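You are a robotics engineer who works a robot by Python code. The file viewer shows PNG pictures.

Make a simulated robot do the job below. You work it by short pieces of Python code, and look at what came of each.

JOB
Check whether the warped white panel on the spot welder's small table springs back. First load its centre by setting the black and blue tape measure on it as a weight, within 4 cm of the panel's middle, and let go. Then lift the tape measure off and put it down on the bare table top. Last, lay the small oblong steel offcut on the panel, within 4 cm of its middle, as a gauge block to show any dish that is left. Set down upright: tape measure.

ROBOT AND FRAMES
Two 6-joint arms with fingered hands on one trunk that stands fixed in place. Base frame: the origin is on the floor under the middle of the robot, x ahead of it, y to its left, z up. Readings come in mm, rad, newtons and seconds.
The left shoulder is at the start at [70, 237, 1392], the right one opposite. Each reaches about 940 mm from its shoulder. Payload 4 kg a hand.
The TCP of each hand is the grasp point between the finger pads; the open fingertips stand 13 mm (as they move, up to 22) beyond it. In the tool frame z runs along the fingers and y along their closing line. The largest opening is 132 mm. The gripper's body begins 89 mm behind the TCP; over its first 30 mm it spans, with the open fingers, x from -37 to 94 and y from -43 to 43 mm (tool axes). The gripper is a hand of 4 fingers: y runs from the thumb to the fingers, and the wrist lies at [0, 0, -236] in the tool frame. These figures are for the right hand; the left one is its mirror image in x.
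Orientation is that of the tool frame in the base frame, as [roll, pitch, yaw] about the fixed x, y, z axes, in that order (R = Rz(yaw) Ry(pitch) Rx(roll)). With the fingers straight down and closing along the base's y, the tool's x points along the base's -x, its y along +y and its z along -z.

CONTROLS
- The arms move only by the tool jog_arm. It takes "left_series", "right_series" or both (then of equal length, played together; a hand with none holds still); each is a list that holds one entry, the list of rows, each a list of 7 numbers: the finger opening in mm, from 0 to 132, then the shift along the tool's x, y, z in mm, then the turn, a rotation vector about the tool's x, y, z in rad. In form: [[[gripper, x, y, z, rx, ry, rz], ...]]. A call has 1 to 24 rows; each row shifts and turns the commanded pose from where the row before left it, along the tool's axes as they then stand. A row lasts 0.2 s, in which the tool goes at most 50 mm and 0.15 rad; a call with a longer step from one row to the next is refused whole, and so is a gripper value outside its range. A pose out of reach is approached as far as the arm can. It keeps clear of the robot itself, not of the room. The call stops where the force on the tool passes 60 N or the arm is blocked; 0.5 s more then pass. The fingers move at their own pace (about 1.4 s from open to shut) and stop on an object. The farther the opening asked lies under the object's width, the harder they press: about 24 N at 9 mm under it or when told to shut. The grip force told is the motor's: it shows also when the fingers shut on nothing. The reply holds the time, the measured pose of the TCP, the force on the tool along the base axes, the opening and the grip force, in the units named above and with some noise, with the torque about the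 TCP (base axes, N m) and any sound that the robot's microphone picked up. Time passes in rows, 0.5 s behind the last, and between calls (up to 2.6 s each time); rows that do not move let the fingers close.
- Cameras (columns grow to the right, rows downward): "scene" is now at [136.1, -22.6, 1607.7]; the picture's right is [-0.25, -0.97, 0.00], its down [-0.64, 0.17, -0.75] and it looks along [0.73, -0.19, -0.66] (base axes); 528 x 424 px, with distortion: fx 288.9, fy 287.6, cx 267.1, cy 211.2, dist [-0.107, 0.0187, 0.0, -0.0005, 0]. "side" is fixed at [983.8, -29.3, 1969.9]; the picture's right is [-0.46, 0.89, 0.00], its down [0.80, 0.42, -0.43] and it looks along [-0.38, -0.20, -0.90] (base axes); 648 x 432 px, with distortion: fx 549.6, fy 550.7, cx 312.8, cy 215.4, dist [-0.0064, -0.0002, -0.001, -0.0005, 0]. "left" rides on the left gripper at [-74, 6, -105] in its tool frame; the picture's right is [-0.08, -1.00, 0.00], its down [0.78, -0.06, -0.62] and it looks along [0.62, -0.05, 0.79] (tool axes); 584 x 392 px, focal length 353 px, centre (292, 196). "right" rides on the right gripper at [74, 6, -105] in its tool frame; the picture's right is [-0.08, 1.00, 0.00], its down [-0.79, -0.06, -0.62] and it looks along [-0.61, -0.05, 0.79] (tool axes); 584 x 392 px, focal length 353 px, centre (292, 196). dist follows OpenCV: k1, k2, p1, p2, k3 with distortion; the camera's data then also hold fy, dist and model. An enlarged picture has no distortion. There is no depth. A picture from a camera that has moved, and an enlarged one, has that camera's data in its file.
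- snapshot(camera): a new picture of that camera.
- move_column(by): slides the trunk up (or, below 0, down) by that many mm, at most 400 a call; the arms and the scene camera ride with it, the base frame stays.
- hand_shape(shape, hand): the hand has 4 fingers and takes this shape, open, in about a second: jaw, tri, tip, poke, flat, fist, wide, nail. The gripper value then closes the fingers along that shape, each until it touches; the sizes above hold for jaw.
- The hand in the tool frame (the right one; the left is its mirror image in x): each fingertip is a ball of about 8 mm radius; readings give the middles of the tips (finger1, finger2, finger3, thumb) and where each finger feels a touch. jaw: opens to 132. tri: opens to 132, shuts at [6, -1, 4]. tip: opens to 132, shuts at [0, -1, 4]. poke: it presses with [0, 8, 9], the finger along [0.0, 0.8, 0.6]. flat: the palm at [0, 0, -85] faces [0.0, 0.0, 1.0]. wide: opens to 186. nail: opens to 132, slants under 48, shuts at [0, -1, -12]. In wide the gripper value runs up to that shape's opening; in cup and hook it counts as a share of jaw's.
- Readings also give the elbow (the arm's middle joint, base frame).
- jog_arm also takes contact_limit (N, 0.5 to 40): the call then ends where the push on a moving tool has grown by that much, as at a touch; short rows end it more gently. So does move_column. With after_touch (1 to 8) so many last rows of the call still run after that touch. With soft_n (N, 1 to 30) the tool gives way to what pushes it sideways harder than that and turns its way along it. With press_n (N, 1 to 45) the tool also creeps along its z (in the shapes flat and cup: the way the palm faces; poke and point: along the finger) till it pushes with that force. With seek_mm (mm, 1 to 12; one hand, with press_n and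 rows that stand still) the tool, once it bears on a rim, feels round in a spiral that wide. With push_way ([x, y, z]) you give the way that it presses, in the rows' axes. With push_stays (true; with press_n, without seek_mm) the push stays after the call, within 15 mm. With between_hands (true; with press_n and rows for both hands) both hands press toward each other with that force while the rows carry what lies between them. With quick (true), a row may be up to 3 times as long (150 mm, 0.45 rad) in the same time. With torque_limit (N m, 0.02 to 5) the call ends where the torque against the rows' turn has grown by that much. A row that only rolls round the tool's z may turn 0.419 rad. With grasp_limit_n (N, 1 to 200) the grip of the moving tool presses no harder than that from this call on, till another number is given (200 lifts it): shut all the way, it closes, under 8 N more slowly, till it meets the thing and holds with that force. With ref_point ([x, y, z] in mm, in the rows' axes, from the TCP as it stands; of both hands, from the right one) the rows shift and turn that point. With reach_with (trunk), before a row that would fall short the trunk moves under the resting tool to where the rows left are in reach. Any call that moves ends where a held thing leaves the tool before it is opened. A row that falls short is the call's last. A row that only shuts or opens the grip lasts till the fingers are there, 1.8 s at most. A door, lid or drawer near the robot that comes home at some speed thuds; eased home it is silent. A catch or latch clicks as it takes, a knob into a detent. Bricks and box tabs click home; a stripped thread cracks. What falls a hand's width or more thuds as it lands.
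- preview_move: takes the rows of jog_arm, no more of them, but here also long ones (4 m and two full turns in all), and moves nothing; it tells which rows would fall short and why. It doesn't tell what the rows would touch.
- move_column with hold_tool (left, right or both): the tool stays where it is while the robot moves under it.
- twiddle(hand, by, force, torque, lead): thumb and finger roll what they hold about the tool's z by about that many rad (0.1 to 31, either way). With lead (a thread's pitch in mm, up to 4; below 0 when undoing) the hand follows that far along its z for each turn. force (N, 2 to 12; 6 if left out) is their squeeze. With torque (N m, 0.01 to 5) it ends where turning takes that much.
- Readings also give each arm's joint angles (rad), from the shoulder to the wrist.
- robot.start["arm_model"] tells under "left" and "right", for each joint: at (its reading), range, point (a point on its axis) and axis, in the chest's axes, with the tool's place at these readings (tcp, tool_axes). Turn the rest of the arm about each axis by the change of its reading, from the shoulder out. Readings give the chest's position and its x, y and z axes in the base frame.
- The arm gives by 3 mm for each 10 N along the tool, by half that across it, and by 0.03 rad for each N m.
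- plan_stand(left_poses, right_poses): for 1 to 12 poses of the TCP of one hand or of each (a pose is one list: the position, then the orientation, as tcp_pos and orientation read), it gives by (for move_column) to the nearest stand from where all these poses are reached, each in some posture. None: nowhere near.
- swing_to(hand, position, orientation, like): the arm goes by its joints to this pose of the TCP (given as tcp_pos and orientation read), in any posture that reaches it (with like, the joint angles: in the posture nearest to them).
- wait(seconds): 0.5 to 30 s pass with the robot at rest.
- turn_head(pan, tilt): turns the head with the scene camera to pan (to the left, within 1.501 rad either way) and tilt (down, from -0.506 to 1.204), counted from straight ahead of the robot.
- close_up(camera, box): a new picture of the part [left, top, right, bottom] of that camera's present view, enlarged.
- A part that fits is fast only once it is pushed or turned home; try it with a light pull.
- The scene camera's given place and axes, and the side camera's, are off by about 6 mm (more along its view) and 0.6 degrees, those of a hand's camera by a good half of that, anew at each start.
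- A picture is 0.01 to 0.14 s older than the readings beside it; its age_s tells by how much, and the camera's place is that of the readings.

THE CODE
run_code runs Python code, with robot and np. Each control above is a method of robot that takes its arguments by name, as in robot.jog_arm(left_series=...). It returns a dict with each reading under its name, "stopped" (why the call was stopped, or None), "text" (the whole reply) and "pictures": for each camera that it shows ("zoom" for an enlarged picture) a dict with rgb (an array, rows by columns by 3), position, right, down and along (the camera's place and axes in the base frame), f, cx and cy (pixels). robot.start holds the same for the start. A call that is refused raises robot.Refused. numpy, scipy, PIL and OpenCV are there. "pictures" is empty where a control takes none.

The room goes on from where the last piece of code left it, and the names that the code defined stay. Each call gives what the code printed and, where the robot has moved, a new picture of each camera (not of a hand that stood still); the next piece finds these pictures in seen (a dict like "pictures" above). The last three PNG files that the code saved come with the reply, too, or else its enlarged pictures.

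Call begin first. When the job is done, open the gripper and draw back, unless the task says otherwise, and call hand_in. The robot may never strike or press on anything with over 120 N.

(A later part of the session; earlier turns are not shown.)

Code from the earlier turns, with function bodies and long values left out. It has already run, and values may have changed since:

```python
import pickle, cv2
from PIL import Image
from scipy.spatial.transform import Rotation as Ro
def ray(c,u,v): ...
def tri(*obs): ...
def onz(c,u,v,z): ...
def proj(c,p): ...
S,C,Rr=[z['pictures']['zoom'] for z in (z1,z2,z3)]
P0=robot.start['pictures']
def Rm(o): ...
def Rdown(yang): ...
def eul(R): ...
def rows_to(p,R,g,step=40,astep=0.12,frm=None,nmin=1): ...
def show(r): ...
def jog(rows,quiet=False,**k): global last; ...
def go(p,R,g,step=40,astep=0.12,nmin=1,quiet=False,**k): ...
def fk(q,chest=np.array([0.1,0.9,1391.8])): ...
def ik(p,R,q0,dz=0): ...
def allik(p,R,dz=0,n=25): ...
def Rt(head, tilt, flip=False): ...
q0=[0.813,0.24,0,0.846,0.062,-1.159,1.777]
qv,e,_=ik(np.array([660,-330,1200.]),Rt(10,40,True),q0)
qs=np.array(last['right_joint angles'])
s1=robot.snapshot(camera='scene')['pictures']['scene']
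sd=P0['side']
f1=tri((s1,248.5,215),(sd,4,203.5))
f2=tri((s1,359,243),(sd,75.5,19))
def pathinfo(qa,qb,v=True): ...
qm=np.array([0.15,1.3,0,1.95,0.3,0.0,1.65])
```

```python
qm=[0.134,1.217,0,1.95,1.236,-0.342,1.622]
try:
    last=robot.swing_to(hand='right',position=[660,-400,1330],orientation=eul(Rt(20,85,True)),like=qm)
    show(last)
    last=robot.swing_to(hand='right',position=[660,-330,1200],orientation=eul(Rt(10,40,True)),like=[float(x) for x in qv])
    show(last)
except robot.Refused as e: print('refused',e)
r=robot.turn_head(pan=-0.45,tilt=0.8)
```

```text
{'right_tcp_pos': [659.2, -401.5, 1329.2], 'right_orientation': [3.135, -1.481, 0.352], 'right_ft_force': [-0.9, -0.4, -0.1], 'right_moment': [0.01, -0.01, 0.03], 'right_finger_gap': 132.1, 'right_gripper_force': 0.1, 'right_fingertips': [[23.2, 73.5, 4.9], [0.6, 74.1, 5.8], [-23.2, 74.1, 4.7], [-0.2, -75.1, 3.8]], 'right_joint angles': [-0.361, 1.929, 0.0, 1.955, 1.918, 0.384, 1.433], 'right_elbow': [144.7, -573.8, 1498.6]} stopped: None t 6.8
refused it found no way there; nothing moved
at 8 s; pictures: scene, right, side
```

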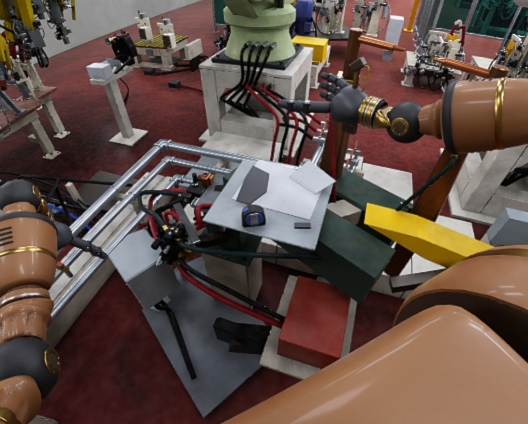

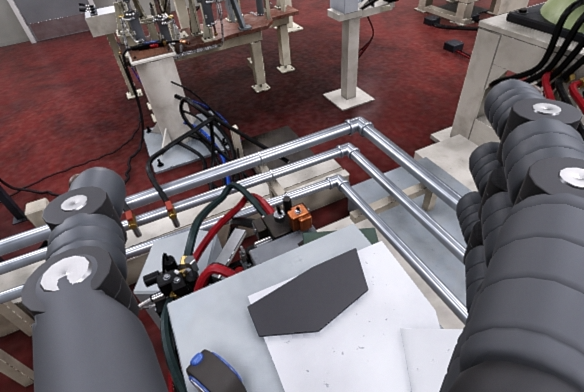

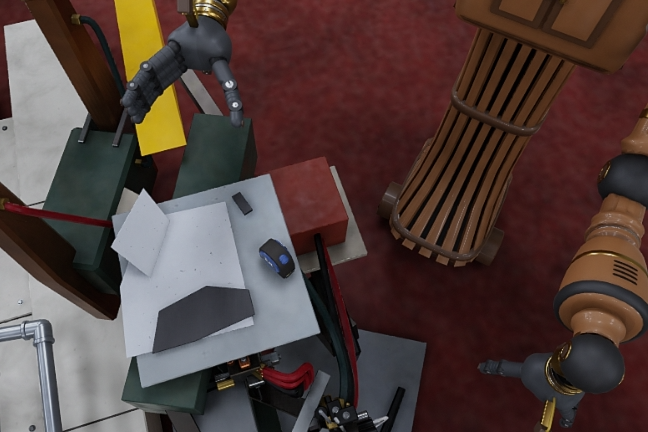

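```python
last=robot.wait(seconds=0.5);show(last);print(last['chest position'],last['trunk travel left (down, up)'])
for p,h,t in [([660,-330,1200],10,40),([685,-260,1060],74,30),([685,-260,975],74,30),([793,-421,980],0,30),([793,-421,1080],0,30),([601,-388,942],64,25),([793,-421,948],-15,27)]:
    print(p,h,t,robot.plan_stand(right_poses=[[*p,*eul(Rt(h,t,True))]])['text'])
    print('   ',robot.preview_move(right_series=[rows_to(p,Rt(h,t,True),132)])['text'].split('\n')[0])
```

```text
{'right_tcp_pos': [661.5, -399.7, 1328.4], 'right_orientation': [3.13, -1.482, 0.356], 'right_ft_force': [-0.8, -0.3, -0.6], 'right_mean force': [0.14, -0.13, -0.13], 'right_moment': [0.02, 0.03, 0.0], 'right_finger_gap': 132.1, 'right_gripper_force': 0.1, 'right_fingertips': [[23.2, 73.5, 4.9], [0.6, 74.1, 5.8], [-23.2, 74.1, 4.7], [-0.2, -75.1, 3.8]], 'right_joint angles': [-0.363, 1.936, 0.0, 1.953, 1.915, 0.387, 1.442], 'right_elbow': [146.5, -569.0, 1500.5]} stopped: None t 8.6
[0.3, 0.9, 1391.8] [-875.0, 65.0]
[660, -330, 1200] 10 40 by: 0.0
    right hand would fall short: row 7 (row 7: joint 2, 4 at its end (1 is at the shoulder); short by 21.0 mm and 0.122 rad; another posture of the arm reaches the last pose; with reach_with the robot looks for a place from which the rows are in reach)
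[685, -260, 1060] 74 30 by: -100.0
    right hand would fall short: row 8, 9, 10, 11, 12 (row 8: joint 2 at its end (1 is at the shoulder); short by 9.0 mm and 0.035 rad; another posture of the arm reaches the last pose; with reach_with the robot looks for a place from which the rows are in reach)
[685, -260, 975] 74 30 by: -100.0
    right hand would fall short: row 8, 9, 10, 11, 12 (row 8: joint 2 at its end (1 is at the shoulder); short by 22.0 mm and 0.07 rad; another posture of the arm reaches the last pose; with reach_with the robot looks for a place from which the rows are in reach)
[793, -421, 980] 0 30 by: -200.0
    right hand would fall short: row 6, 7, 8, 9, 10 (row 6: joint 2 at its end (1 is at the shoulder); short by 16.0 mm and 0.052 rad; another posture of the arm reaches the last pose; with reach_with the robot looks for a place from which the rows are in reach)
[793, -421, 1080] 0 30 by: -100.0
    right hand would fall short: row 6, 7, 8, 9 (row 6: joint 2 at its end (1 is at the shoulder); short by 21.0 mm and 0.07 rad; another posture of the arm reaches the last pose; with reach_with the robot looks for a place from which the rows are in reach)
[601, -388, 942] 64 25 by: -100.0
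    right hand would fall short: row 10, 11 (row 10: joint 1 at its end (1 is at the shoulder); short by 17.0 mm and 0.052 rad; another posture of the arm reaches the last pose; with reach_with the robot looks for a place from which the rows are in reach)
[793, -421, 948] -15 27 by: -200.0
    right hand would fall short: row 6, 7, 8, 9, 10, 11 (row 6: joint 2 at its end (1 is at the shoulder); short by 22.0 mm and 0.07 rad; another posture of the arm reaches the last pose; with reach_with the robot looks for a place from which the rows are in reach)
at 9 s; pictures: scene, side
```

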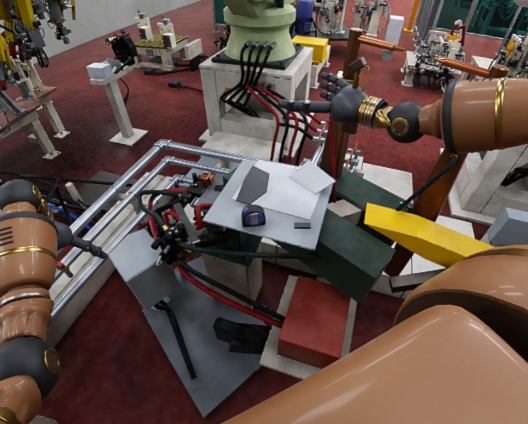

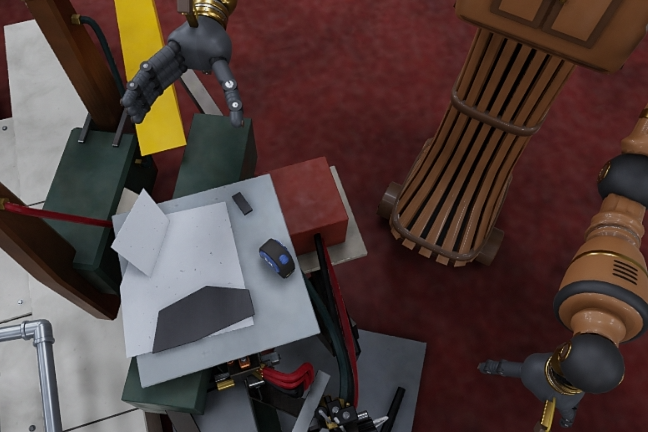

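```python
qc=np.array(last['right_joint angles'])
print(pathinfo(qc,qv))
for p,h,t in [([700,-350,1300],5,80),([720,-340,1280],0,70),([700,-330,1250],10,60)]:
    print(p,h,t,robot.plan_stand(right_poses=[[*p,*eul(Rt(h,t,True))]])['text'])
    for q,e,w in allik(p,Rt(h,t,True),0,20): print('   ',q,e.round(),w.round(),round(pathinfo(qc,q,False)))
```

```text
0.0 [ 660. -398. 1331.] [ 0.94  0.34 -0.09] [ 144. -570. 1501.] [ 439. -479. 1351.] 0
0.12 [ 647. -408. 1309.] [ 0.92  0.36 -0.17] [ 116. -588. 1447.] [ 431. -494. 1350.] 23
0.25 [ 639. -415. 1283.] [ 0.9   0.36 -0.26] [ 100. -594. 1386.] [ 428. -500. 1344.] 42
0.38 [ 638. -417. 1256.] [ 0.88  0.34 -0.35] [ 100. -588. 1324.] [ 431. -497. 1337.] 56
0.5 [ 642. -415. 1230.] [ 0.85  0.3  -0.43] [ 115. -569. 1264.] [ 440. -485. 1332.] 64
0.62 [ 649. -406. 1210.] [ 0.82  0.24 -0.52] [ 142. -539. 1213.] [ 455. -464. 1332.] 64
0.75 [ 657. -390. 1196.] [ 0.78  0.19 -0.6 ] [ 180. -499. 1173.] [ 474. -435. 1339.] 55
0.88 [ 662. -365. 1193.] [ 0.71  0.14 -0.68] [ 225. -449. 1147.] [ 493. -399. 1355.] 34
1.0 [ 660. -330. 1200.] [ 0.63  0.11 -0.77] [ 271. -392. 1138.] [ 510. -356. 1381.] 0
64.15446656403857
[700, -350, 1300] 5 80 by: 0.0
    [ 0.376  0.607  0.     2.027  0.476 -0.934  1.808] [ 207. -440. 1130.] [ 468. -370. 1341.] 45
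    [-0.631  2.535  0.     2.027 -0.444 -0.842 -1.85 ] [ 269. -440. 1611.] [ 468. -370. 1341.] 139
    [ 0.376  0.606  0.     2.027 -2.666  0.934 -1.334] [ 207. -440. 1130.] [ 468. -370. 1341.] 176
    [-0.632  2.535  0.     2.027  2.697  0.842  1.292] [ 269. -440. 1611.] [ 468. -370. 1341.] 12
[720, -340, 1280] 0 70 by: 0.0
    [ 0.507  0.417  0.     1.961  0.332 -1.22   1.736] [ 256. -381. 1121.] [ 498. -340. 1361.] 54
    [ 0.507  0.417  0.     1.961 -2.81   1.22  -1.406] [ 256. -381. 1121.] [ 498. -340. 1361.] 193
[700, -330, 1250] 10 60 by: 0.0
    [ 0.514  0.511  0.     1.936  0.599 -1.345  1.63 ] [ 251. -411. 1135.] [ 498. -366. 1368.] 55
    [ 0.514  0.51   0.     1.936 -2.543  1.345 -1.512] [ 251. -411. 1135.] [ 498. -365. 1368.] 202
at 9 s; pictures: scene, side
```

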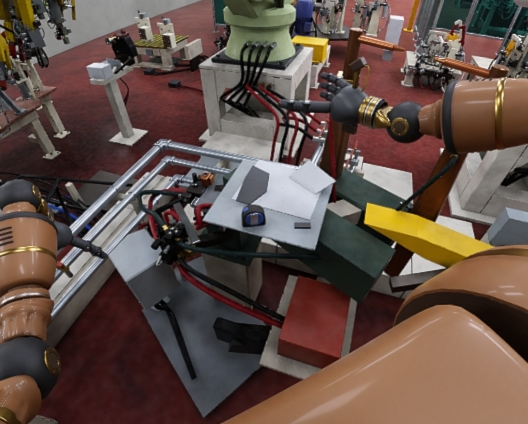

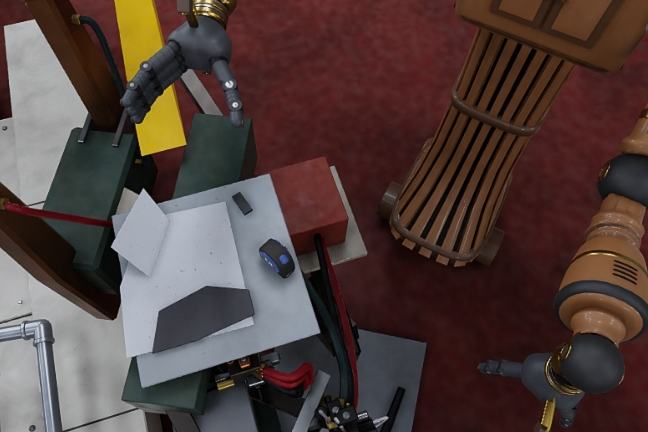

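```python
r=robot.turn_head(pan=-1.3,tilt=0.7)
s2=robot.snapshot(camera='scene')['pictures']['scene']
for z in (900,950,1000,1050,1100):
    print(z,onz(sd,115,0,z),onz(sd,155,0,z),proj(s1,onz(sd,115,0,z)),proj(s1,onz(sd,155,0,z)))
```

```text
900 [  226.199 -1016.309   900.   ] [ 177.183 -922.77   900.   ] [443.247 307.444] [448.542 329.596]
950 [ 261.605 -970.183  950.   ] [ 214.879 -881.016  950.   ] [432.665 298.507] [437.036 319.613]
1000 [ 297.01  -924.057 1000.   ] [ 252.575 -839.261 1000.   ] [421.219 288.868] [424.597 308.844]
1050 [ 332.415 -877.931 1050.   ] [ 290.271 -797.506 1050.   ] [408.814 278.454] [411.126 297.211]
1100 [ 367.82  -831.804 1100.   ] [ 327.967 -755.751 1100.   ] [395.349 267.191] [396.518 284.632]
at 10 s; pictures: scene, side
```

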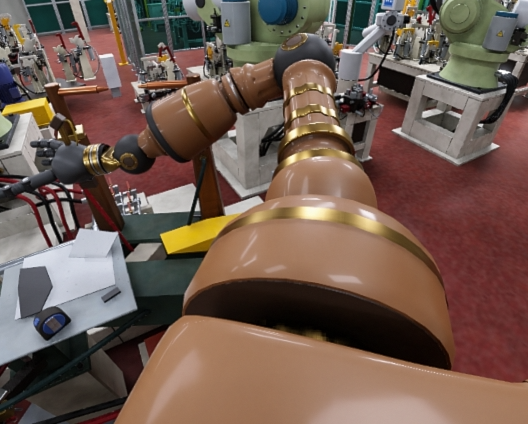

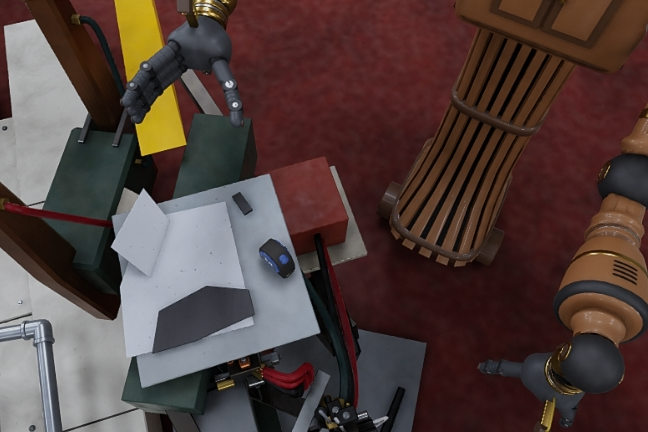

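```python
r=robot.turn_head(pan=-0.45,tilt=0.8)
for p,h,t in [([720,-340,1280],0,70),([700,-330,1250],10,60),([760,-330,1280],-5,70),([720,-330,1200],0,50)]:
    q,e,_=ik(np.array(p,float),Rt(h,t,True),q0)
    try:
        last=robot.swing_to(hand='right',position=p,orientation=eul(Rt(h,t,True)),like=[float(x) for x in q])
        print(p,h,t,q);show(last);break
    except robot.Refused as e: print(p,'refused',e)
```

```text
[720, -340, 1280] refused it found no way there; nothing moved
[700, -330, 1250] refused it found no way there; nothing moved
[760, -330, 1280] refused it found no way there; nothing moved
[720, -330, 1200] refused it found no way there; nothing moved
at 12 s; pictures: scene, side
```

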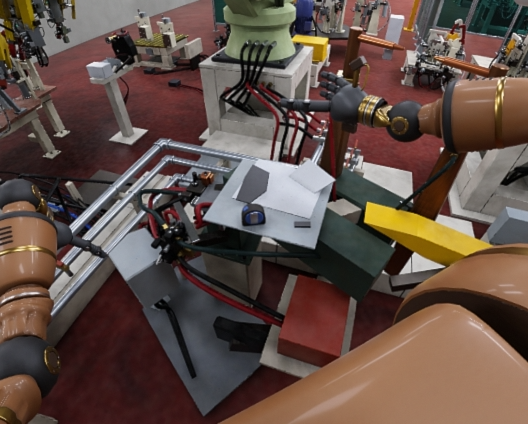

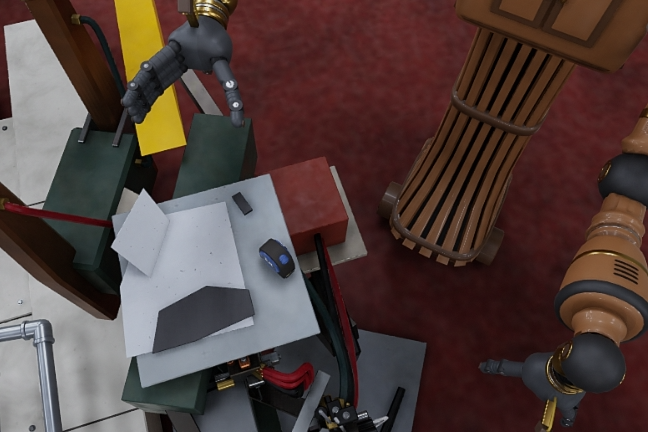

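```python
qc=np.array(last['right_joint angles'])
for qt in ([0.3,0.5,0,1.9,1.915,0.5,1.44],[0.5,0.42,0,1.6,1.915,0.5,1.44],[0.1,1.2,0,1.95,1.915,0.5,1.44]):
    qt=np.array(qt);p,R,pts=fk(qt);print(qt,p.round(),R[:,2],pathinfo(qc,qt,False))
    try:
        last=robot.swing_to(hand='right',position=[float(x) for x in p],orientation=eul(R),like=[float(x) for x in qt])
        show(last);break
    except robot.Refused as e: print('refused',e)
```

```text
[0.3   0.5   0.    1.9   1.915 0.5   1.44 ] [ 666. -448. 1404.] [ 0.745 -0.333  0.577] 45.6179275997586
refused it found no way there; nothing moved
[0.5   0.42  0.    1.6   1.915 0.5   1.44 ] [ 740. -501. 1380.] [ 0.745 -0.468  0.475] 101.99875266368036
refused it found no way there; nothing moved
[0.1   1.2   0.    1.95  1.915 0.5   1.44 ] [ 632. -479. 1469.] [ 0.822 -0.001  0.569] 5.412769367231744
{'right_tcp_pos': [633.7, -478.7, 1468.2], 'right_orientation': [-0.739, -0.696, -2.184], 'right_ft_force': [0.1, 0.7, 0.5], 'right_moment': [0.01, 0.0, 0.02], 'right_finger_gap': 132.1, 'right_gripper_force': 0.1, 'right_fingertips': [[23.2, 73.5, 4.9], [0.6, 74.1, 5.8], [-23.2, 74.1, 4.7], [-0.2, -75.1, 3.8]], 'right_joint angles': [-0.412, 1.943, 0.0, 1.953, 2.119, 1.189, 1.866], 'right_elbow': [151.0, -573.9, 1499.1]} stopped: None t 13.8
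at 14 s; pictures: scene, right, side
```

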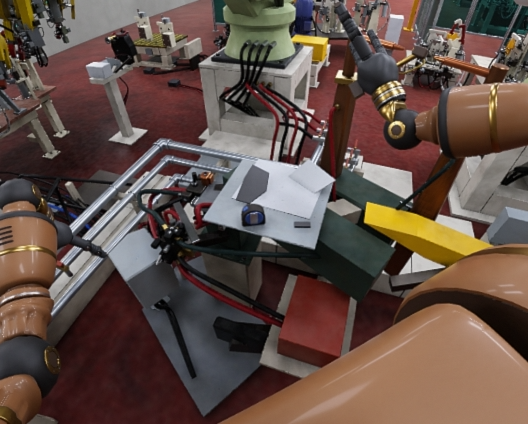

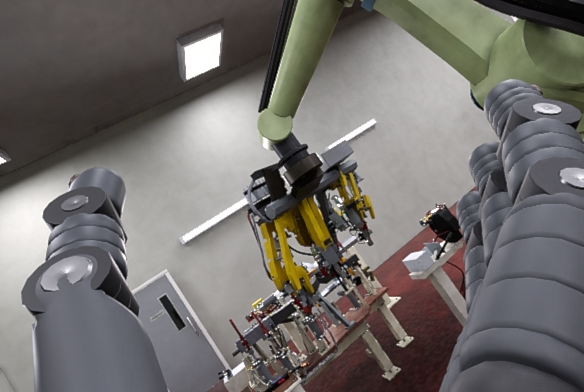

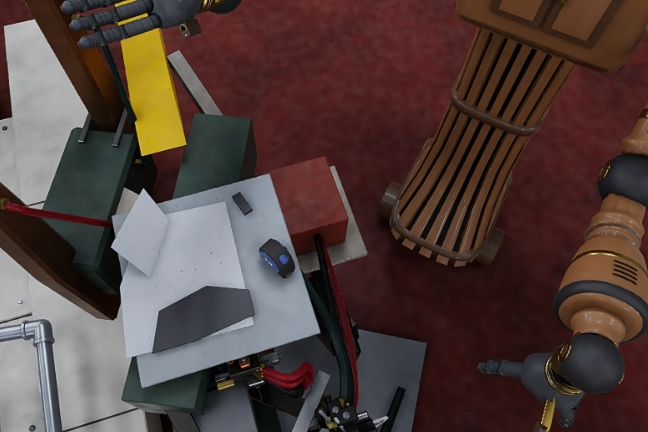

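```python
qc=np.array(last['right_joint angles'])
def rows_path(poses,g,frm=None):
    p0,R0=frm if frm is not None else (np.array(last['right_tcp_pos']),Rm(last['right_orientation']))
    rows=[]
    for p,R in poses:
        rows.append([float(g),*map(float,R0.T@(np.array(p)-p0)),*map(float,Ro.from_matrix(R0.T@R).as_rotvec())]);p0,R0=np.array(p),R
    return rows
def jpath(qs_,ns):
    out=[]
    for qa,qb,n in zip(qs_[:-1],qs_[1:],ns):
        for i in range(1,n+1):
            p,R,_=fk(np.array(qa)+(np.array(qb)-np.array(qa))*i/n);out.append((p,R))
    return out
for name,path,ns in [('A',[qc,[-0.3,1.57,0,1.95,2.1,1.2,1.87],[-0.3,1.1,0,1.95,2.1,1.2,1.87],[0.2,0.45,0,1.95,2.1,1.2,1.87]],[6,8,10]),
                  ('B',[qc,[-0.1,1.57,0,1.95,2.1,1.2,1.87],[0.3,0.45,0,1.95,2.1,1.2,1.87]],[8,16])]:
    ps=jpath(path,ns);print(name,[p.round().tolist() for p,R in ps[::3]])
    print(robot.preview_move(right_series=[rows_path(ps,132)])['text'])
```

```text
A [[624.0, -496.0, 1466.0], [600.0, -543.0, 1449.0], [579.0, -579.0, 1413.0], [561.0, -604.0, 1353.0], [541.0, -617.0, 1289.0], [535.0, -618.0, 1266.0], [545.0, -604.0, 1264.0], [566.0, -577.0, 1267.0]]
every row is in reach
right fingertips at the last pose, as now bent (base frame): [[624.0, -548.0, 1210.0], [636.0, -538.0, 1226.0], [649.0, -527.0, 1243.0], [533.0, -574.0, 1327.0]]
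B [[624.0, -491.0, 1481.0], [599.0, -528.0, 1509.0], [575.0, -559.0, 1528.0], [557.0, -592.0, 1510.0], [549.0, -613.0, 1469.0], [550.0, -619.0, 1424.0], [560.0, -607.0, 1382.0], [578.0, -579.0, 1346.0]]
every row is in reach
right fingertips at the last pose, as now bent (base frame): [[639.0, -549.0, 1266.0], [650.0, -539.0, 1284.0], [660.0, -528.0, 1302.0], [537.0, -574.0, 1374.0]]
at 14 s; pictures: scene, side
```

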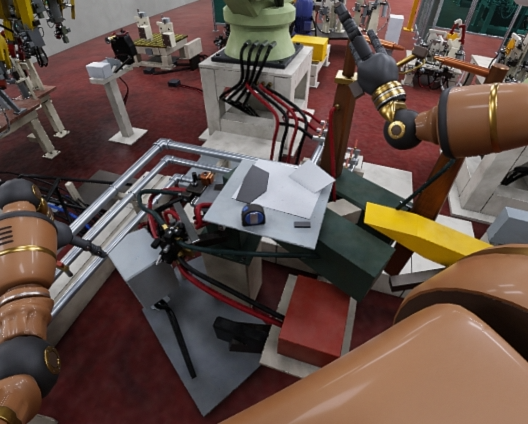

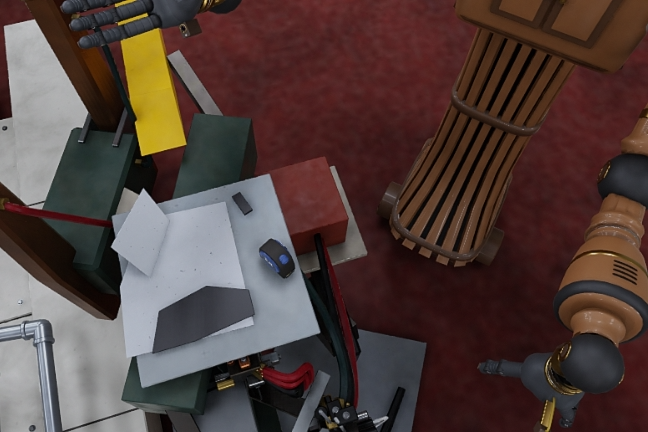

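```python
sd2=robot.snapshot(camera='side')['pictures']['side']
im=cv2.copyMakeBorder(sd2['rgb'],300,0,0,0,cv2.BORDER_CONSTANT,value=(0,0,0)).copy()
path=[qc,[-0.2,1.57,0,1.95,2.1,0.75,1.87],[0.0,1.1,0,1.95,2.1,0.6,1.87],[0.35,0.55,0,1.95,2.1,0.6,1.87]]
for qa,qb in zip(path[:-1],path[1:]):
    for s in (0.33,0.66,1):
        p,R,pts=fk(np.array(qa)+(np.array(qb)-np.array(qa))*s);e=pts[3]
        print(p.round(),R[:,2],e.round(),pts[5].round())
        for z in np.arange(0,e[2],100):
            u,v=proj(sd2,[e[0],e[1],z]);cv2.circle(im,(int(u),int(v)+300),1,(0,255,255),-1)
        u,v=proj(sd2,e);cv2.circle(im,(int(u),int(v)+300),4,(0,255,0),-1)
Image.fromarray(im).save('e.png')
ps=jpath(path,[8,8,8])
print(robot.preview_move(right_series=[rows_path(ps,132)])['text'])
```

```text
[ 632. -497. 1454.] [ 0.855 -0.037  0.517] [ 129. -583. 1465.] [ 430. -488. 1332.]
[ 634. -507. 1437.] [ 0.883 -0.054  0.465] [ 112. -591. 1427.] [ 425. -494. 1327.]
[ 637. -508. 1419.] [ 0.908 -0.049  0.417] [ 100. -594. 1386.] [ 423. -497. 1320.]
[ 633. -518. 1406.] [ 0.896 -0.105  0.431] [  93. -590. 1333.] [ 421. -494. 1304.]
[ 633. -520. 1393.] [ 0.884 -0.15   0.442] [  93. -577. 1281.] [ 424. -484. 1288.]
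[ 636. -512. 1381.] [ 0.872 -0.185  0.453] [ 101. -555. 1230.] [ 430. -468. 1274.]
[ 639. -505. 1397.] [ 0.819 -0.263  0.51 ] [ 126. -521. 1180.] [ 446. -443. 1276.]
[ 646. -490. 1416.] [ 0.767 -0.334  0.548] [ 161. -477. 1141.] [ 465. -411. 1286.]
[ 654. -465. 1442.] [ 0.72  -0.394  0.571] [ 204. -423. 1116.] [ 484. -372. 1307.]
right hand would fall short: row 9 (row 9: the arm can't take that pose from this posture; short by 4.0 mm and 0.035 rad; another posture of the arm reaches the last pose; with reach_with the robot looks for a place from which the rows are in reach)
right fingertips at the last pose, as now bent (base frame): [[705.0, -467.0, 1385.0], [707.0, -447.0, 1396.0], [710.0, -427.0, 1406.0], [604.0, -488.0, 1495.0]]
at 14 s; pictures: scene, side, e.png
```

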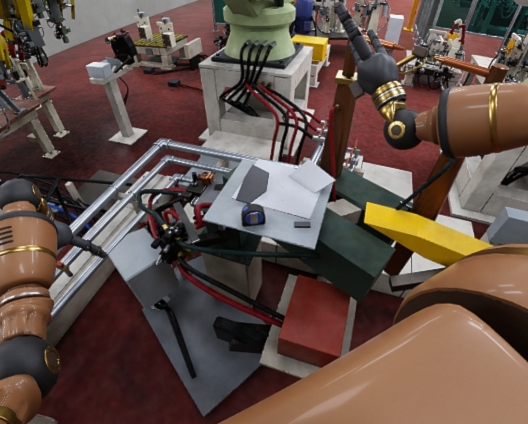

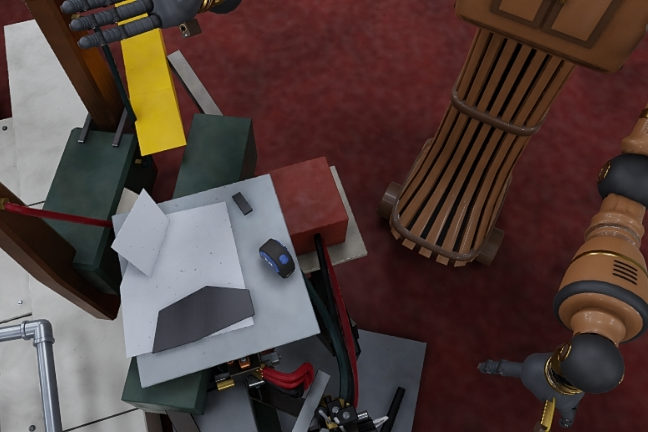

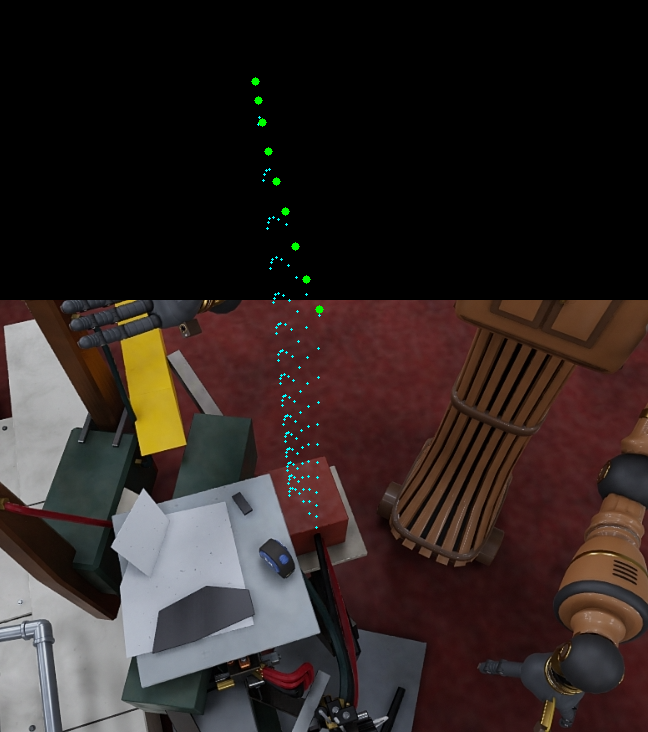

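```python
path=[qc,[-0.35,1.57,0,1.95,2.0,0.85,1.87],[-0.28,1.15,0,1.95,1.9,0.7,1.87]]
ps=jpath(path,[11,13]);print([p.round().tolist() for p,R in ps[::3]])
rows=rows_path(ps,132)
t=robot.preview_move(right_series=[rows])['text'];print(t)
if t.startswith('every'): jog(rows)
```

```text
[[631.0, -483.0, 1460.0], [630.0, -495.0, 1431.0], [628.0, -503.0, 1402.0], [626.0, -507.0, 1371.0], [621.0, -512.0, 1348.0], [615.0, -517.0, 1327.0], [610.0, -518.0, 1307.0], [606.0, -516.0, 1287.0]]
every row is in reach
right fingertips at the last pose, as now bent (base frame): [[619.0, -567.0, 1220.0], [626.0, -547.0, 1211.0], [633.0, -526.0, 1203.0], [587.0, -483.0, 1340.0]]
{'right_tcp_pos': [599.8, -514.6, 1273.5], 'right_orientation': [-1.182, -0.362, -1.896], 'right_ft_force': [-0.7, -0.1, -0.4], 'right_moment': [-0.02, 0.03, 0.01], 'right_finger_gap': 132.1, 'right_gripper_force': 0.0, 'right_fingertips': [[23.2, 73.5, 4.9], [0.6, 74.1, 5.8], [-23.2, 74.1, 4.7], [-0.2, -75.1, 3.8]], 'right_joint angles': [-0.29, 1.155, 0.0, 1.955, 1.895, 0.71, 1.873], 'right_elbow': [54.5, -565.5, 1243.2]} stopped: None t 19.8
["right joints allow a turn about the tool's z of: [1.047, -4.887]"]
at 20 s; pictures: scene, right, side
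```

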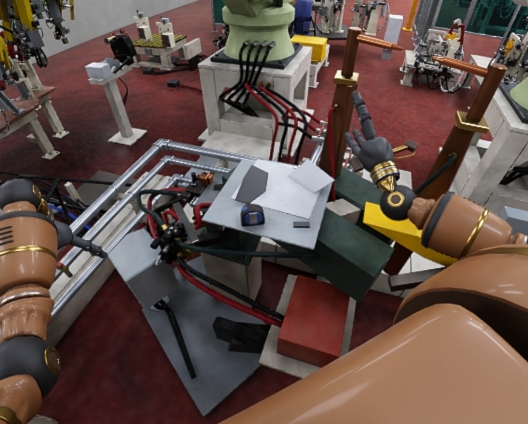

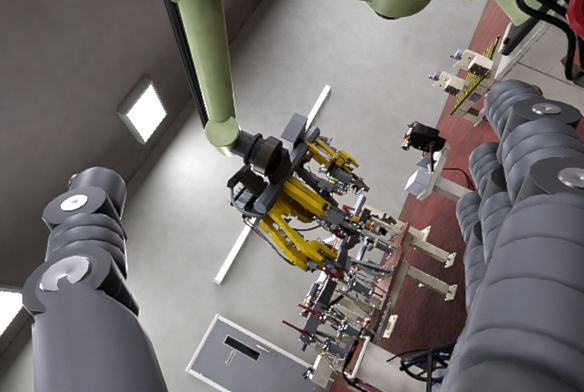

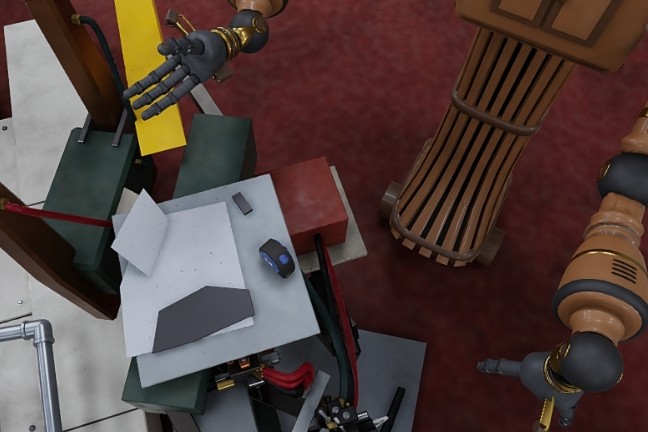

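```python
qc=np.array(last['right_joint angles'])
path=[qc,[0.1,0.9,0,1.95,1.3,0.35,1.8],[0.25,0.75,0,1.95,1.3,-0.55,1.8]]
ps=jpath(path,[10,14]);print([p.round().tolist() for p,R in ps[::3]])
rows=rows_path(ps,132)
t=robot.preview_move(right_series=[rows])['text'];print(t)
if t.startswith('every'):
    jog(rows)
    qc=np.array(last['right_joint angles'])
    if qc[5]<0:
        ps=jpath([qc,qv],[18]);print([p.round().tolist() for p,R in ps[::3]]);rows=rows_path(ps,132)
        t=robot.preview_move(right_series=[rows])['text'];print(t)
        if t.startswith('every'): jog(rows)
```

```text
[[606.0, -501.0, 1288.0], [616.0, -468.0, 1332.0], [623.0, -437.0, 1372.0], [629.0, -408.0, 1411.0], [649.0, -385.0, 1389.0], [663.0, -360.0, 1365.0], [671.0, -336.0, 1340.0], [673.0, -312.0, 1315.0]]
every row is in reach
right fingertips at the last pose, as now bent (base frame): [[715.0, -358.0, 1276.0], [709.0, -346.0, 1257.0], [702.0, -335.0, 1238.0], [647.0, -241.0, 1342.0]]
{'right_tcp_pos': [674.6, -296.6, 1297.6], 'right_orientation': [-1.556, -0.964, -1.066], 'right_ft_force': [0.2, 0.3, 0.1], 'right_moment': [-0.03, 0.02, 0.0], 'right_finger_gap': 132.1, 'right_gripper_force': 0.1, 'right_fingertips': [[23.2, 73.5, 4.9], [0.6, 74.1, 5.8], [-23.2, 74.1, 4.7], [-0.2, -75.1, 3.8]], 'right_joint angles': [0.255, 0.738, 0.0, 1.946, 1.3, -0.555, 1.791], 'right_elbow': [169.4, -476.7, 1146.0]} stopped: None t 25.0
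["right joints allow a turn about the tool's z of: [1.222, -4.712]"]
[[675.0, -291.0, 1291.0], [680.0, -285.0, 1268.0], [683.0, -287.0, 1247.0], [683.0, -295.0, 1229.0], [679.0, -307.0, 1214.0], [669.0, -321.0, 1204.0]]
every row is in reach
right fingertips at the last pose, as now bent (base frame): [[693.0, -399.0, 1212.0], [676.0, -402.0, 1197.0], [658.0, -405.0, 1183.0], [649.0, -255.0, 1198.0]]
{'right_tcp_pos': [658.4, -330.3, 1201.0], 'right_orientation': [3.141, -0.696, 0.175], 'right_ft_force': [-0.1, 0.2, -0.6], 'right_moment': [0.03, 0.0, 0.0], 'right_finger_gap': 132.1, 'right_gripper_force': 0.1, 'right_fingertips': [[23.2, 73.5, 4.9], [0.6, 74.1, 5.8], [-23.2, 74.1, 4.7], [-0.2, -75.1, 3.8]], 'right_joint angles': [0.572, 0.454, 0.0, 1.913, 0.571, -1.744, 1.607], 'right_elbow': [274.6, -393.6, 1137.1]} stopped: None t 29.1
["right joints allow a turn about the tool's z of: [1.396, -4.538]"]
at 29 s; pictures: scene, right, side
```

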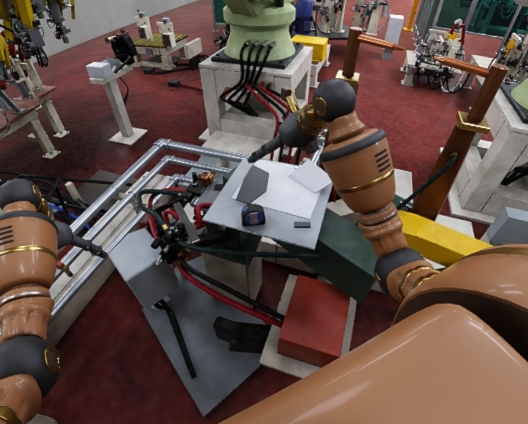

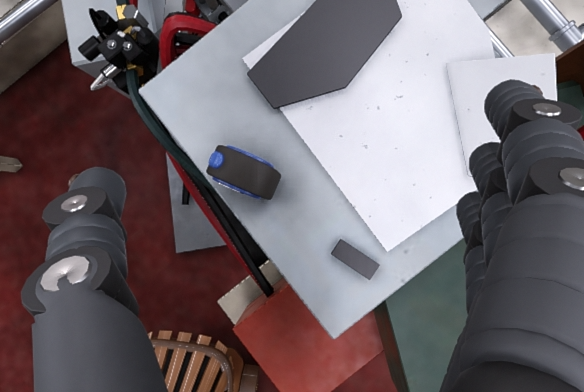

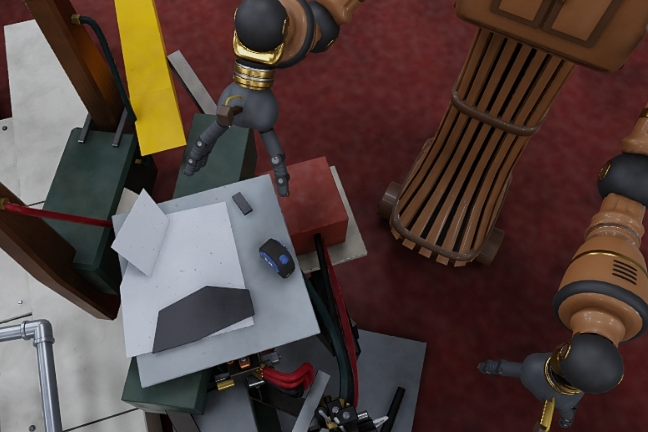

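```python
V1=robot.snapshot(camera='right')['pictures']['right']
V1z=robot.close_up(camera='right',box=[190,120,420,290])['pictures']['zoom']
go([790,-410,1190],Rt(0,45,True),132,step=25)
V2=robot.snapshot(camera='right')['pictures']['right']
def big(c,name,s=2): Image.fromarray(c['rgb']).resize((c['rgb'].shape[1]*s,c['rgb'].shape[0]*s),Image.LANCZOS).save(name)
big(V1,'v1.png');big(V1z,'v1z.png');big(V2,'v2.png')
```

```text
{'right_tcp_pos': [789.5, -407.6, 1190.7], 'right_orientation': [-3.139, -0.786, 0.0], 'right_ft_force': [-0.4, 0.5, -0.2], 'right_moment': [0.04, -0.01, -0.02], 'right_finger_gap': 132.1, 'right_gripper_force': 0.0, 'right_fingertips': [[23.2, 73.5, 4.9], [0.6, 74.1, 5.8], [-23.2, 74.1, 4.7], [-0.2, -75.1, 3.8]], 'right_joint angles': [0.798, 0.386, 0.0, 1.386, 0.396, -1.408, 1.501], 'right_elbow': [329.4, -369.4, 1186.5]} stopped: None t 31.0
["right joints allow a turn about the tool's z of: [1.396, -4.363]"]
at 31 s; pictures: scene, right, side, v1.png, v1z.png, v2.png
```

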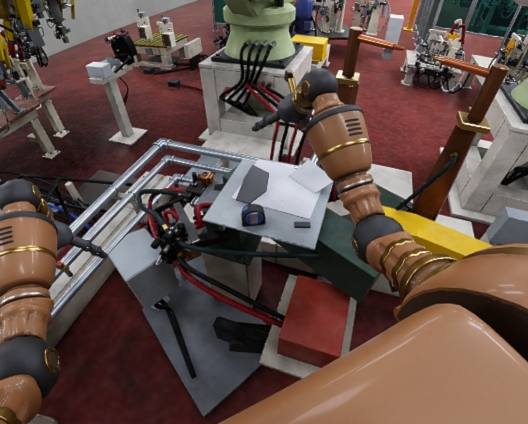

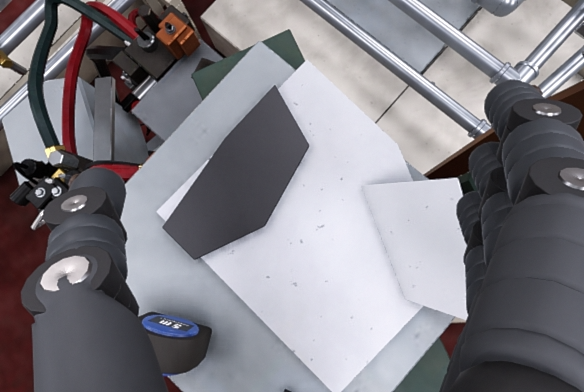

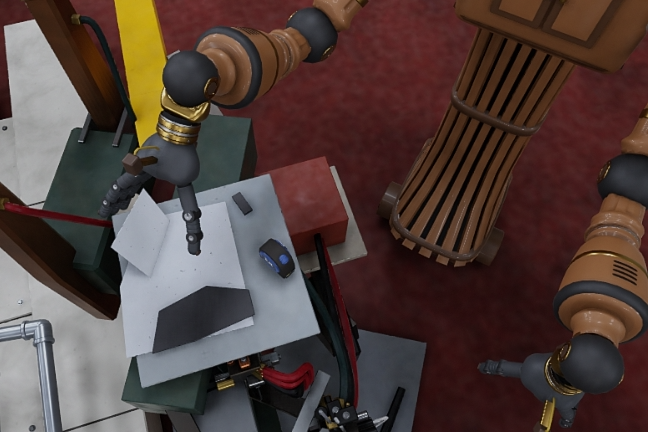

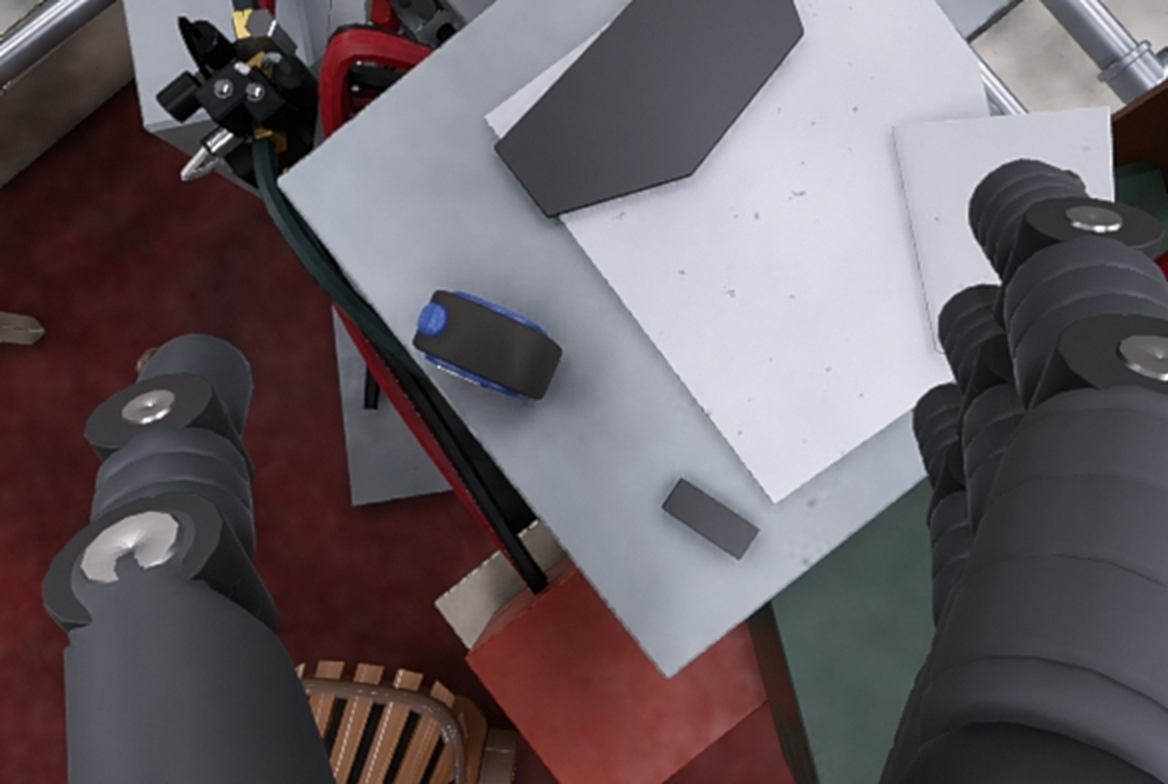

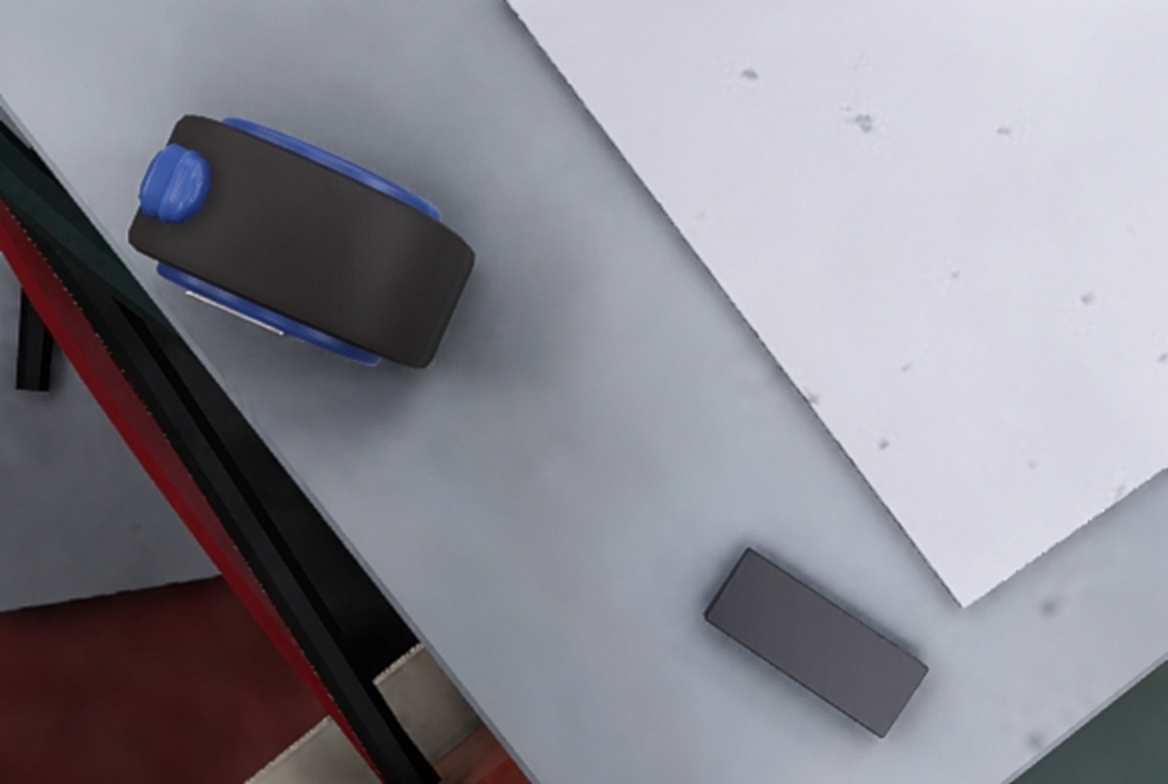

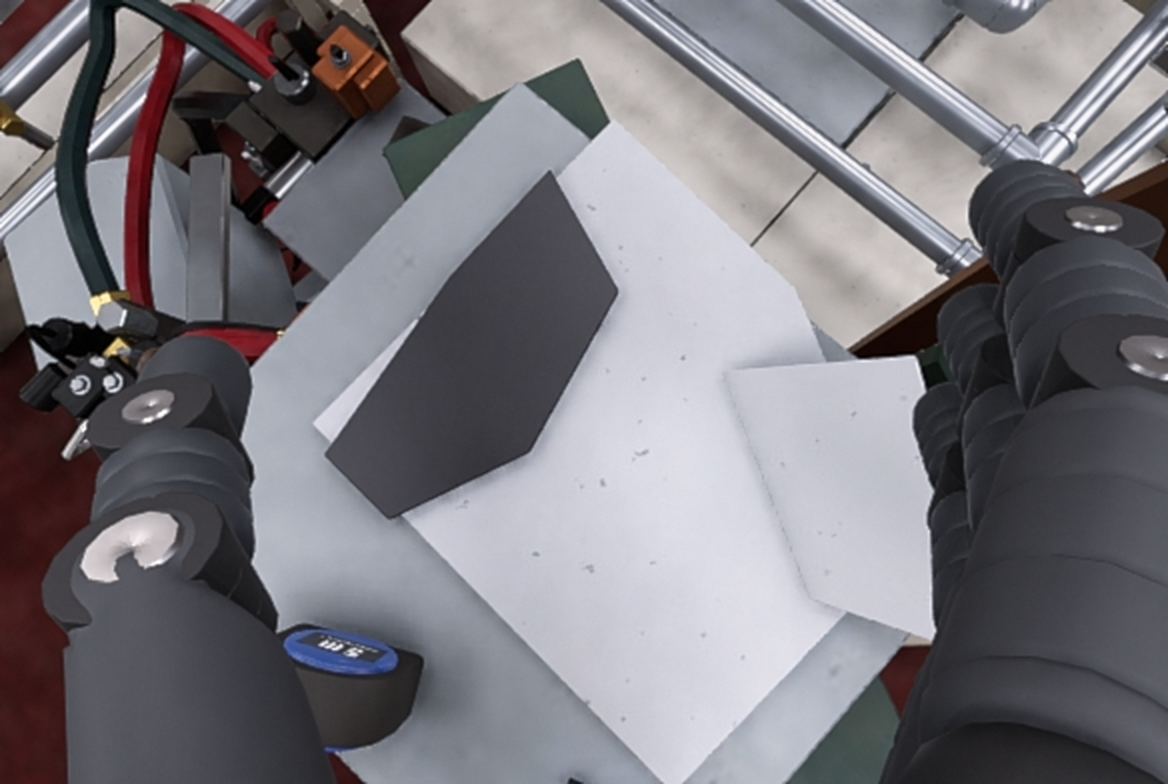

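```python
def h(c,u,v,s=2): return (c,(u+.5)/s-.5,(v+.5)/s-.5)
print('panel NL',tri(h(V1,485,118),h(V2,314,424)))
print('dark c1',tri(h(V1,692,175),h(V2,531,453),(Rr,331,266)))
print('dark c2',tri(h(V1,803,34),h(V2,618,291),(Rr,286,316)))
print('dark c3',tri(h(V1,552,217),h(V2,391,518),(Rr,402,242)))
print('spot',tri(h(V1,799,193),h(V2,641,453)),tri(h(V1,730,293),h(V2,589,568)))
print('panel NR',tri(h(V1,776,503),(Rr,282,136)))
print('table NR',tri(h(V1,668,678),(Rr,339,16)))
print('flap',tri(h(V1,894,127),h(V2,726,370),(Rr,243,292)),tri(h(V1,1109,107),h(V2,917,355),(Rr,180,328)))
zp=940
poly=np.array([onz(*h(V1,776,503),zp),onz(*h(V2,314,424),zp),onz(*h(V2,614,120),zp),onz(*h(V2,794,289),zp),onz(*h(V2,823,360),zp),onz(*h(V2,846,612),zp)]);print(poly)
print('table',[onz(*h(V1,*uv),936) for uv in [(668,678),(279,181)]],onz(*h(V2,523,83),936))
print('tape',[onz(*h(V1z,*uv),975) for uv in [(183,113),(128,243),(424,368),(477,254)]])
print('tape btn',tri(h(V1z,178,183),(S,435,189)))
print('offcut',[onz(*h(V1z,*uv),946) for uv in [(750,548),(929,669),(883,738),(707,618)]])
```

```text
panel NL (array([ 806.669, -243.071,  940.044]), [0.2, 0.2])
dark c1 (array([ 783.959, -362.28 ,  945.465]), [0.4, 0.4, 0.2])
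dark c2 (array([ 867.691, -413.11 ,  945.738]), [0.9, 1.0, 0.8])
dark c3 (array([ 753.237, -286.952,  945.825]), [1.3, 0.7, 1.2])
spot (array([ 780.784, -420.849,  942.154]), [0.2, 0.2]) (array([ 722.497, -389.94 ,  940.409]), [0.2, 0.2])
panel NR (array([ 611.356, -425.32 ,  945.433]), [0.7, 0.7])
table NR (array([ 509.113, -379.771,  937.686]), [0.2, 0.2])
flap (array([ 821.678, -467.538,  943.647]), [0.5, 0.9, 0.7]) (array([ 814.673, -542.977, 1001.438]), [1.0, 0.9, 0.5])
[[ 611.177 -427.168  940.   ]
 [ 806.768 -242.893  940.   ]
 [ 969.022 -417.337  940.   ]
 [ 864.562 -508.558  940.   ]
 [ 824.892 -520.294  940.   ]
 [ 694.547 -519.653  940.   ]]
table [array([ 508.639, -380.152,  936.   ]), array([ 760.432, -127.272,  936.   ])] [ 998.184 -366.206  936.   ]
tape [array([ 701.999, -237.31 ,  975.   ]), array([ 671.959, -228.559,  975.   ]), array([ 651.941, -297.224,  975.   ]), array([ 678.077, -305.897,  975.   ])]
tape btn (array([ 684.56 , -246.942, 1003.169]), [1.4, 1.4])
offcut [array([ 619.081, -374.842,  946.   ]), array([ 596.206, -418.909,  946.   ]), array([ 579.086, -410.143,  946.   ]), array([ 601.685, -366.722,  946.   ])]
at 31 s; pictures: none, as the robot has not moved
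```

```python
MID=np.array([788.,-420.])
def pv(rows):
    t=robot.preview_move(right_series=[rows])['text'].split('\n')[0];print(t);return t.startswith('every')
def sgo(p,R,g,step=25,astep=0.1,nmin=1,**k):
    rows=rows_to(p,R,g,step,astep,nmin=nmin)
    if pv(rows): return jog(rows,**k)
    raise Exception('not in reach')
RT=Rt(72.5,30,True)
sgo([675,-269,1075],RT,90)
sgo([675,-269,1055],RT,90,nmin=3)
V3=robot.snapshot(camera='right')['pictures']['right'];big(V3,'v3.png')
```

```text
every row is in reach
{'right_tcp_pos': [678.2, -269.3, 1072.0], 'right_orientation': [3.141, -0.522, 1.265], 'right_ft_force': [-0.5, 0.1, -1.0], 'right_moment': [-0.01, -0.04, 0.03], 'right_finger_gap': 88.9, 'right_gripper_force': 0.0, 'right_fingertips': [[22.7, 53.4, 5.3], [-0.4, 52.3, 4.9], [-22.6, 53.0, 4.2], [0.2, -55.2, 3.2]], 'right_joint angles': [0.73, 0.302, 0.0, 1.274, 0.78, -1.852, 0.403], 'right_elbow': [322.0, -342.3, 1160.0]} stopped: None t 34.0
["right joints allow a turn about the tool's z of: [2.618, -3.316]"]
every row is in reach
{'right_tcp_pos': [673.9, -267.8, 1056.4], 'right_orientation': [3.141, -0.522, 1.26], 'right_ft_force': [0.1, 0.5, 0.4], 'right_moment': [0.0, -0.02, 0.02], 'right_finger_gap': 88.9, 'right_gripper_force': 0.1, 'right_fingertips': [[22.7, 53.4, 5.3], [-0.4, 52.3, 4.9], [-22.6, 53.0, 4.2], [0.2, -55.2, 3.2]], 'right_joint angles': [0.703, 0.3, 0.0, 1.272, 0.777, -1.826, 0.393], 'right_elbow': [312.1, -342.6, 1151.8]} stopped: None t 34.9
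["right joints allow a turn about the tool's z of: [2.618, -3.316]"]
at 35 s; pictures: scene, right, side, v3.png
```

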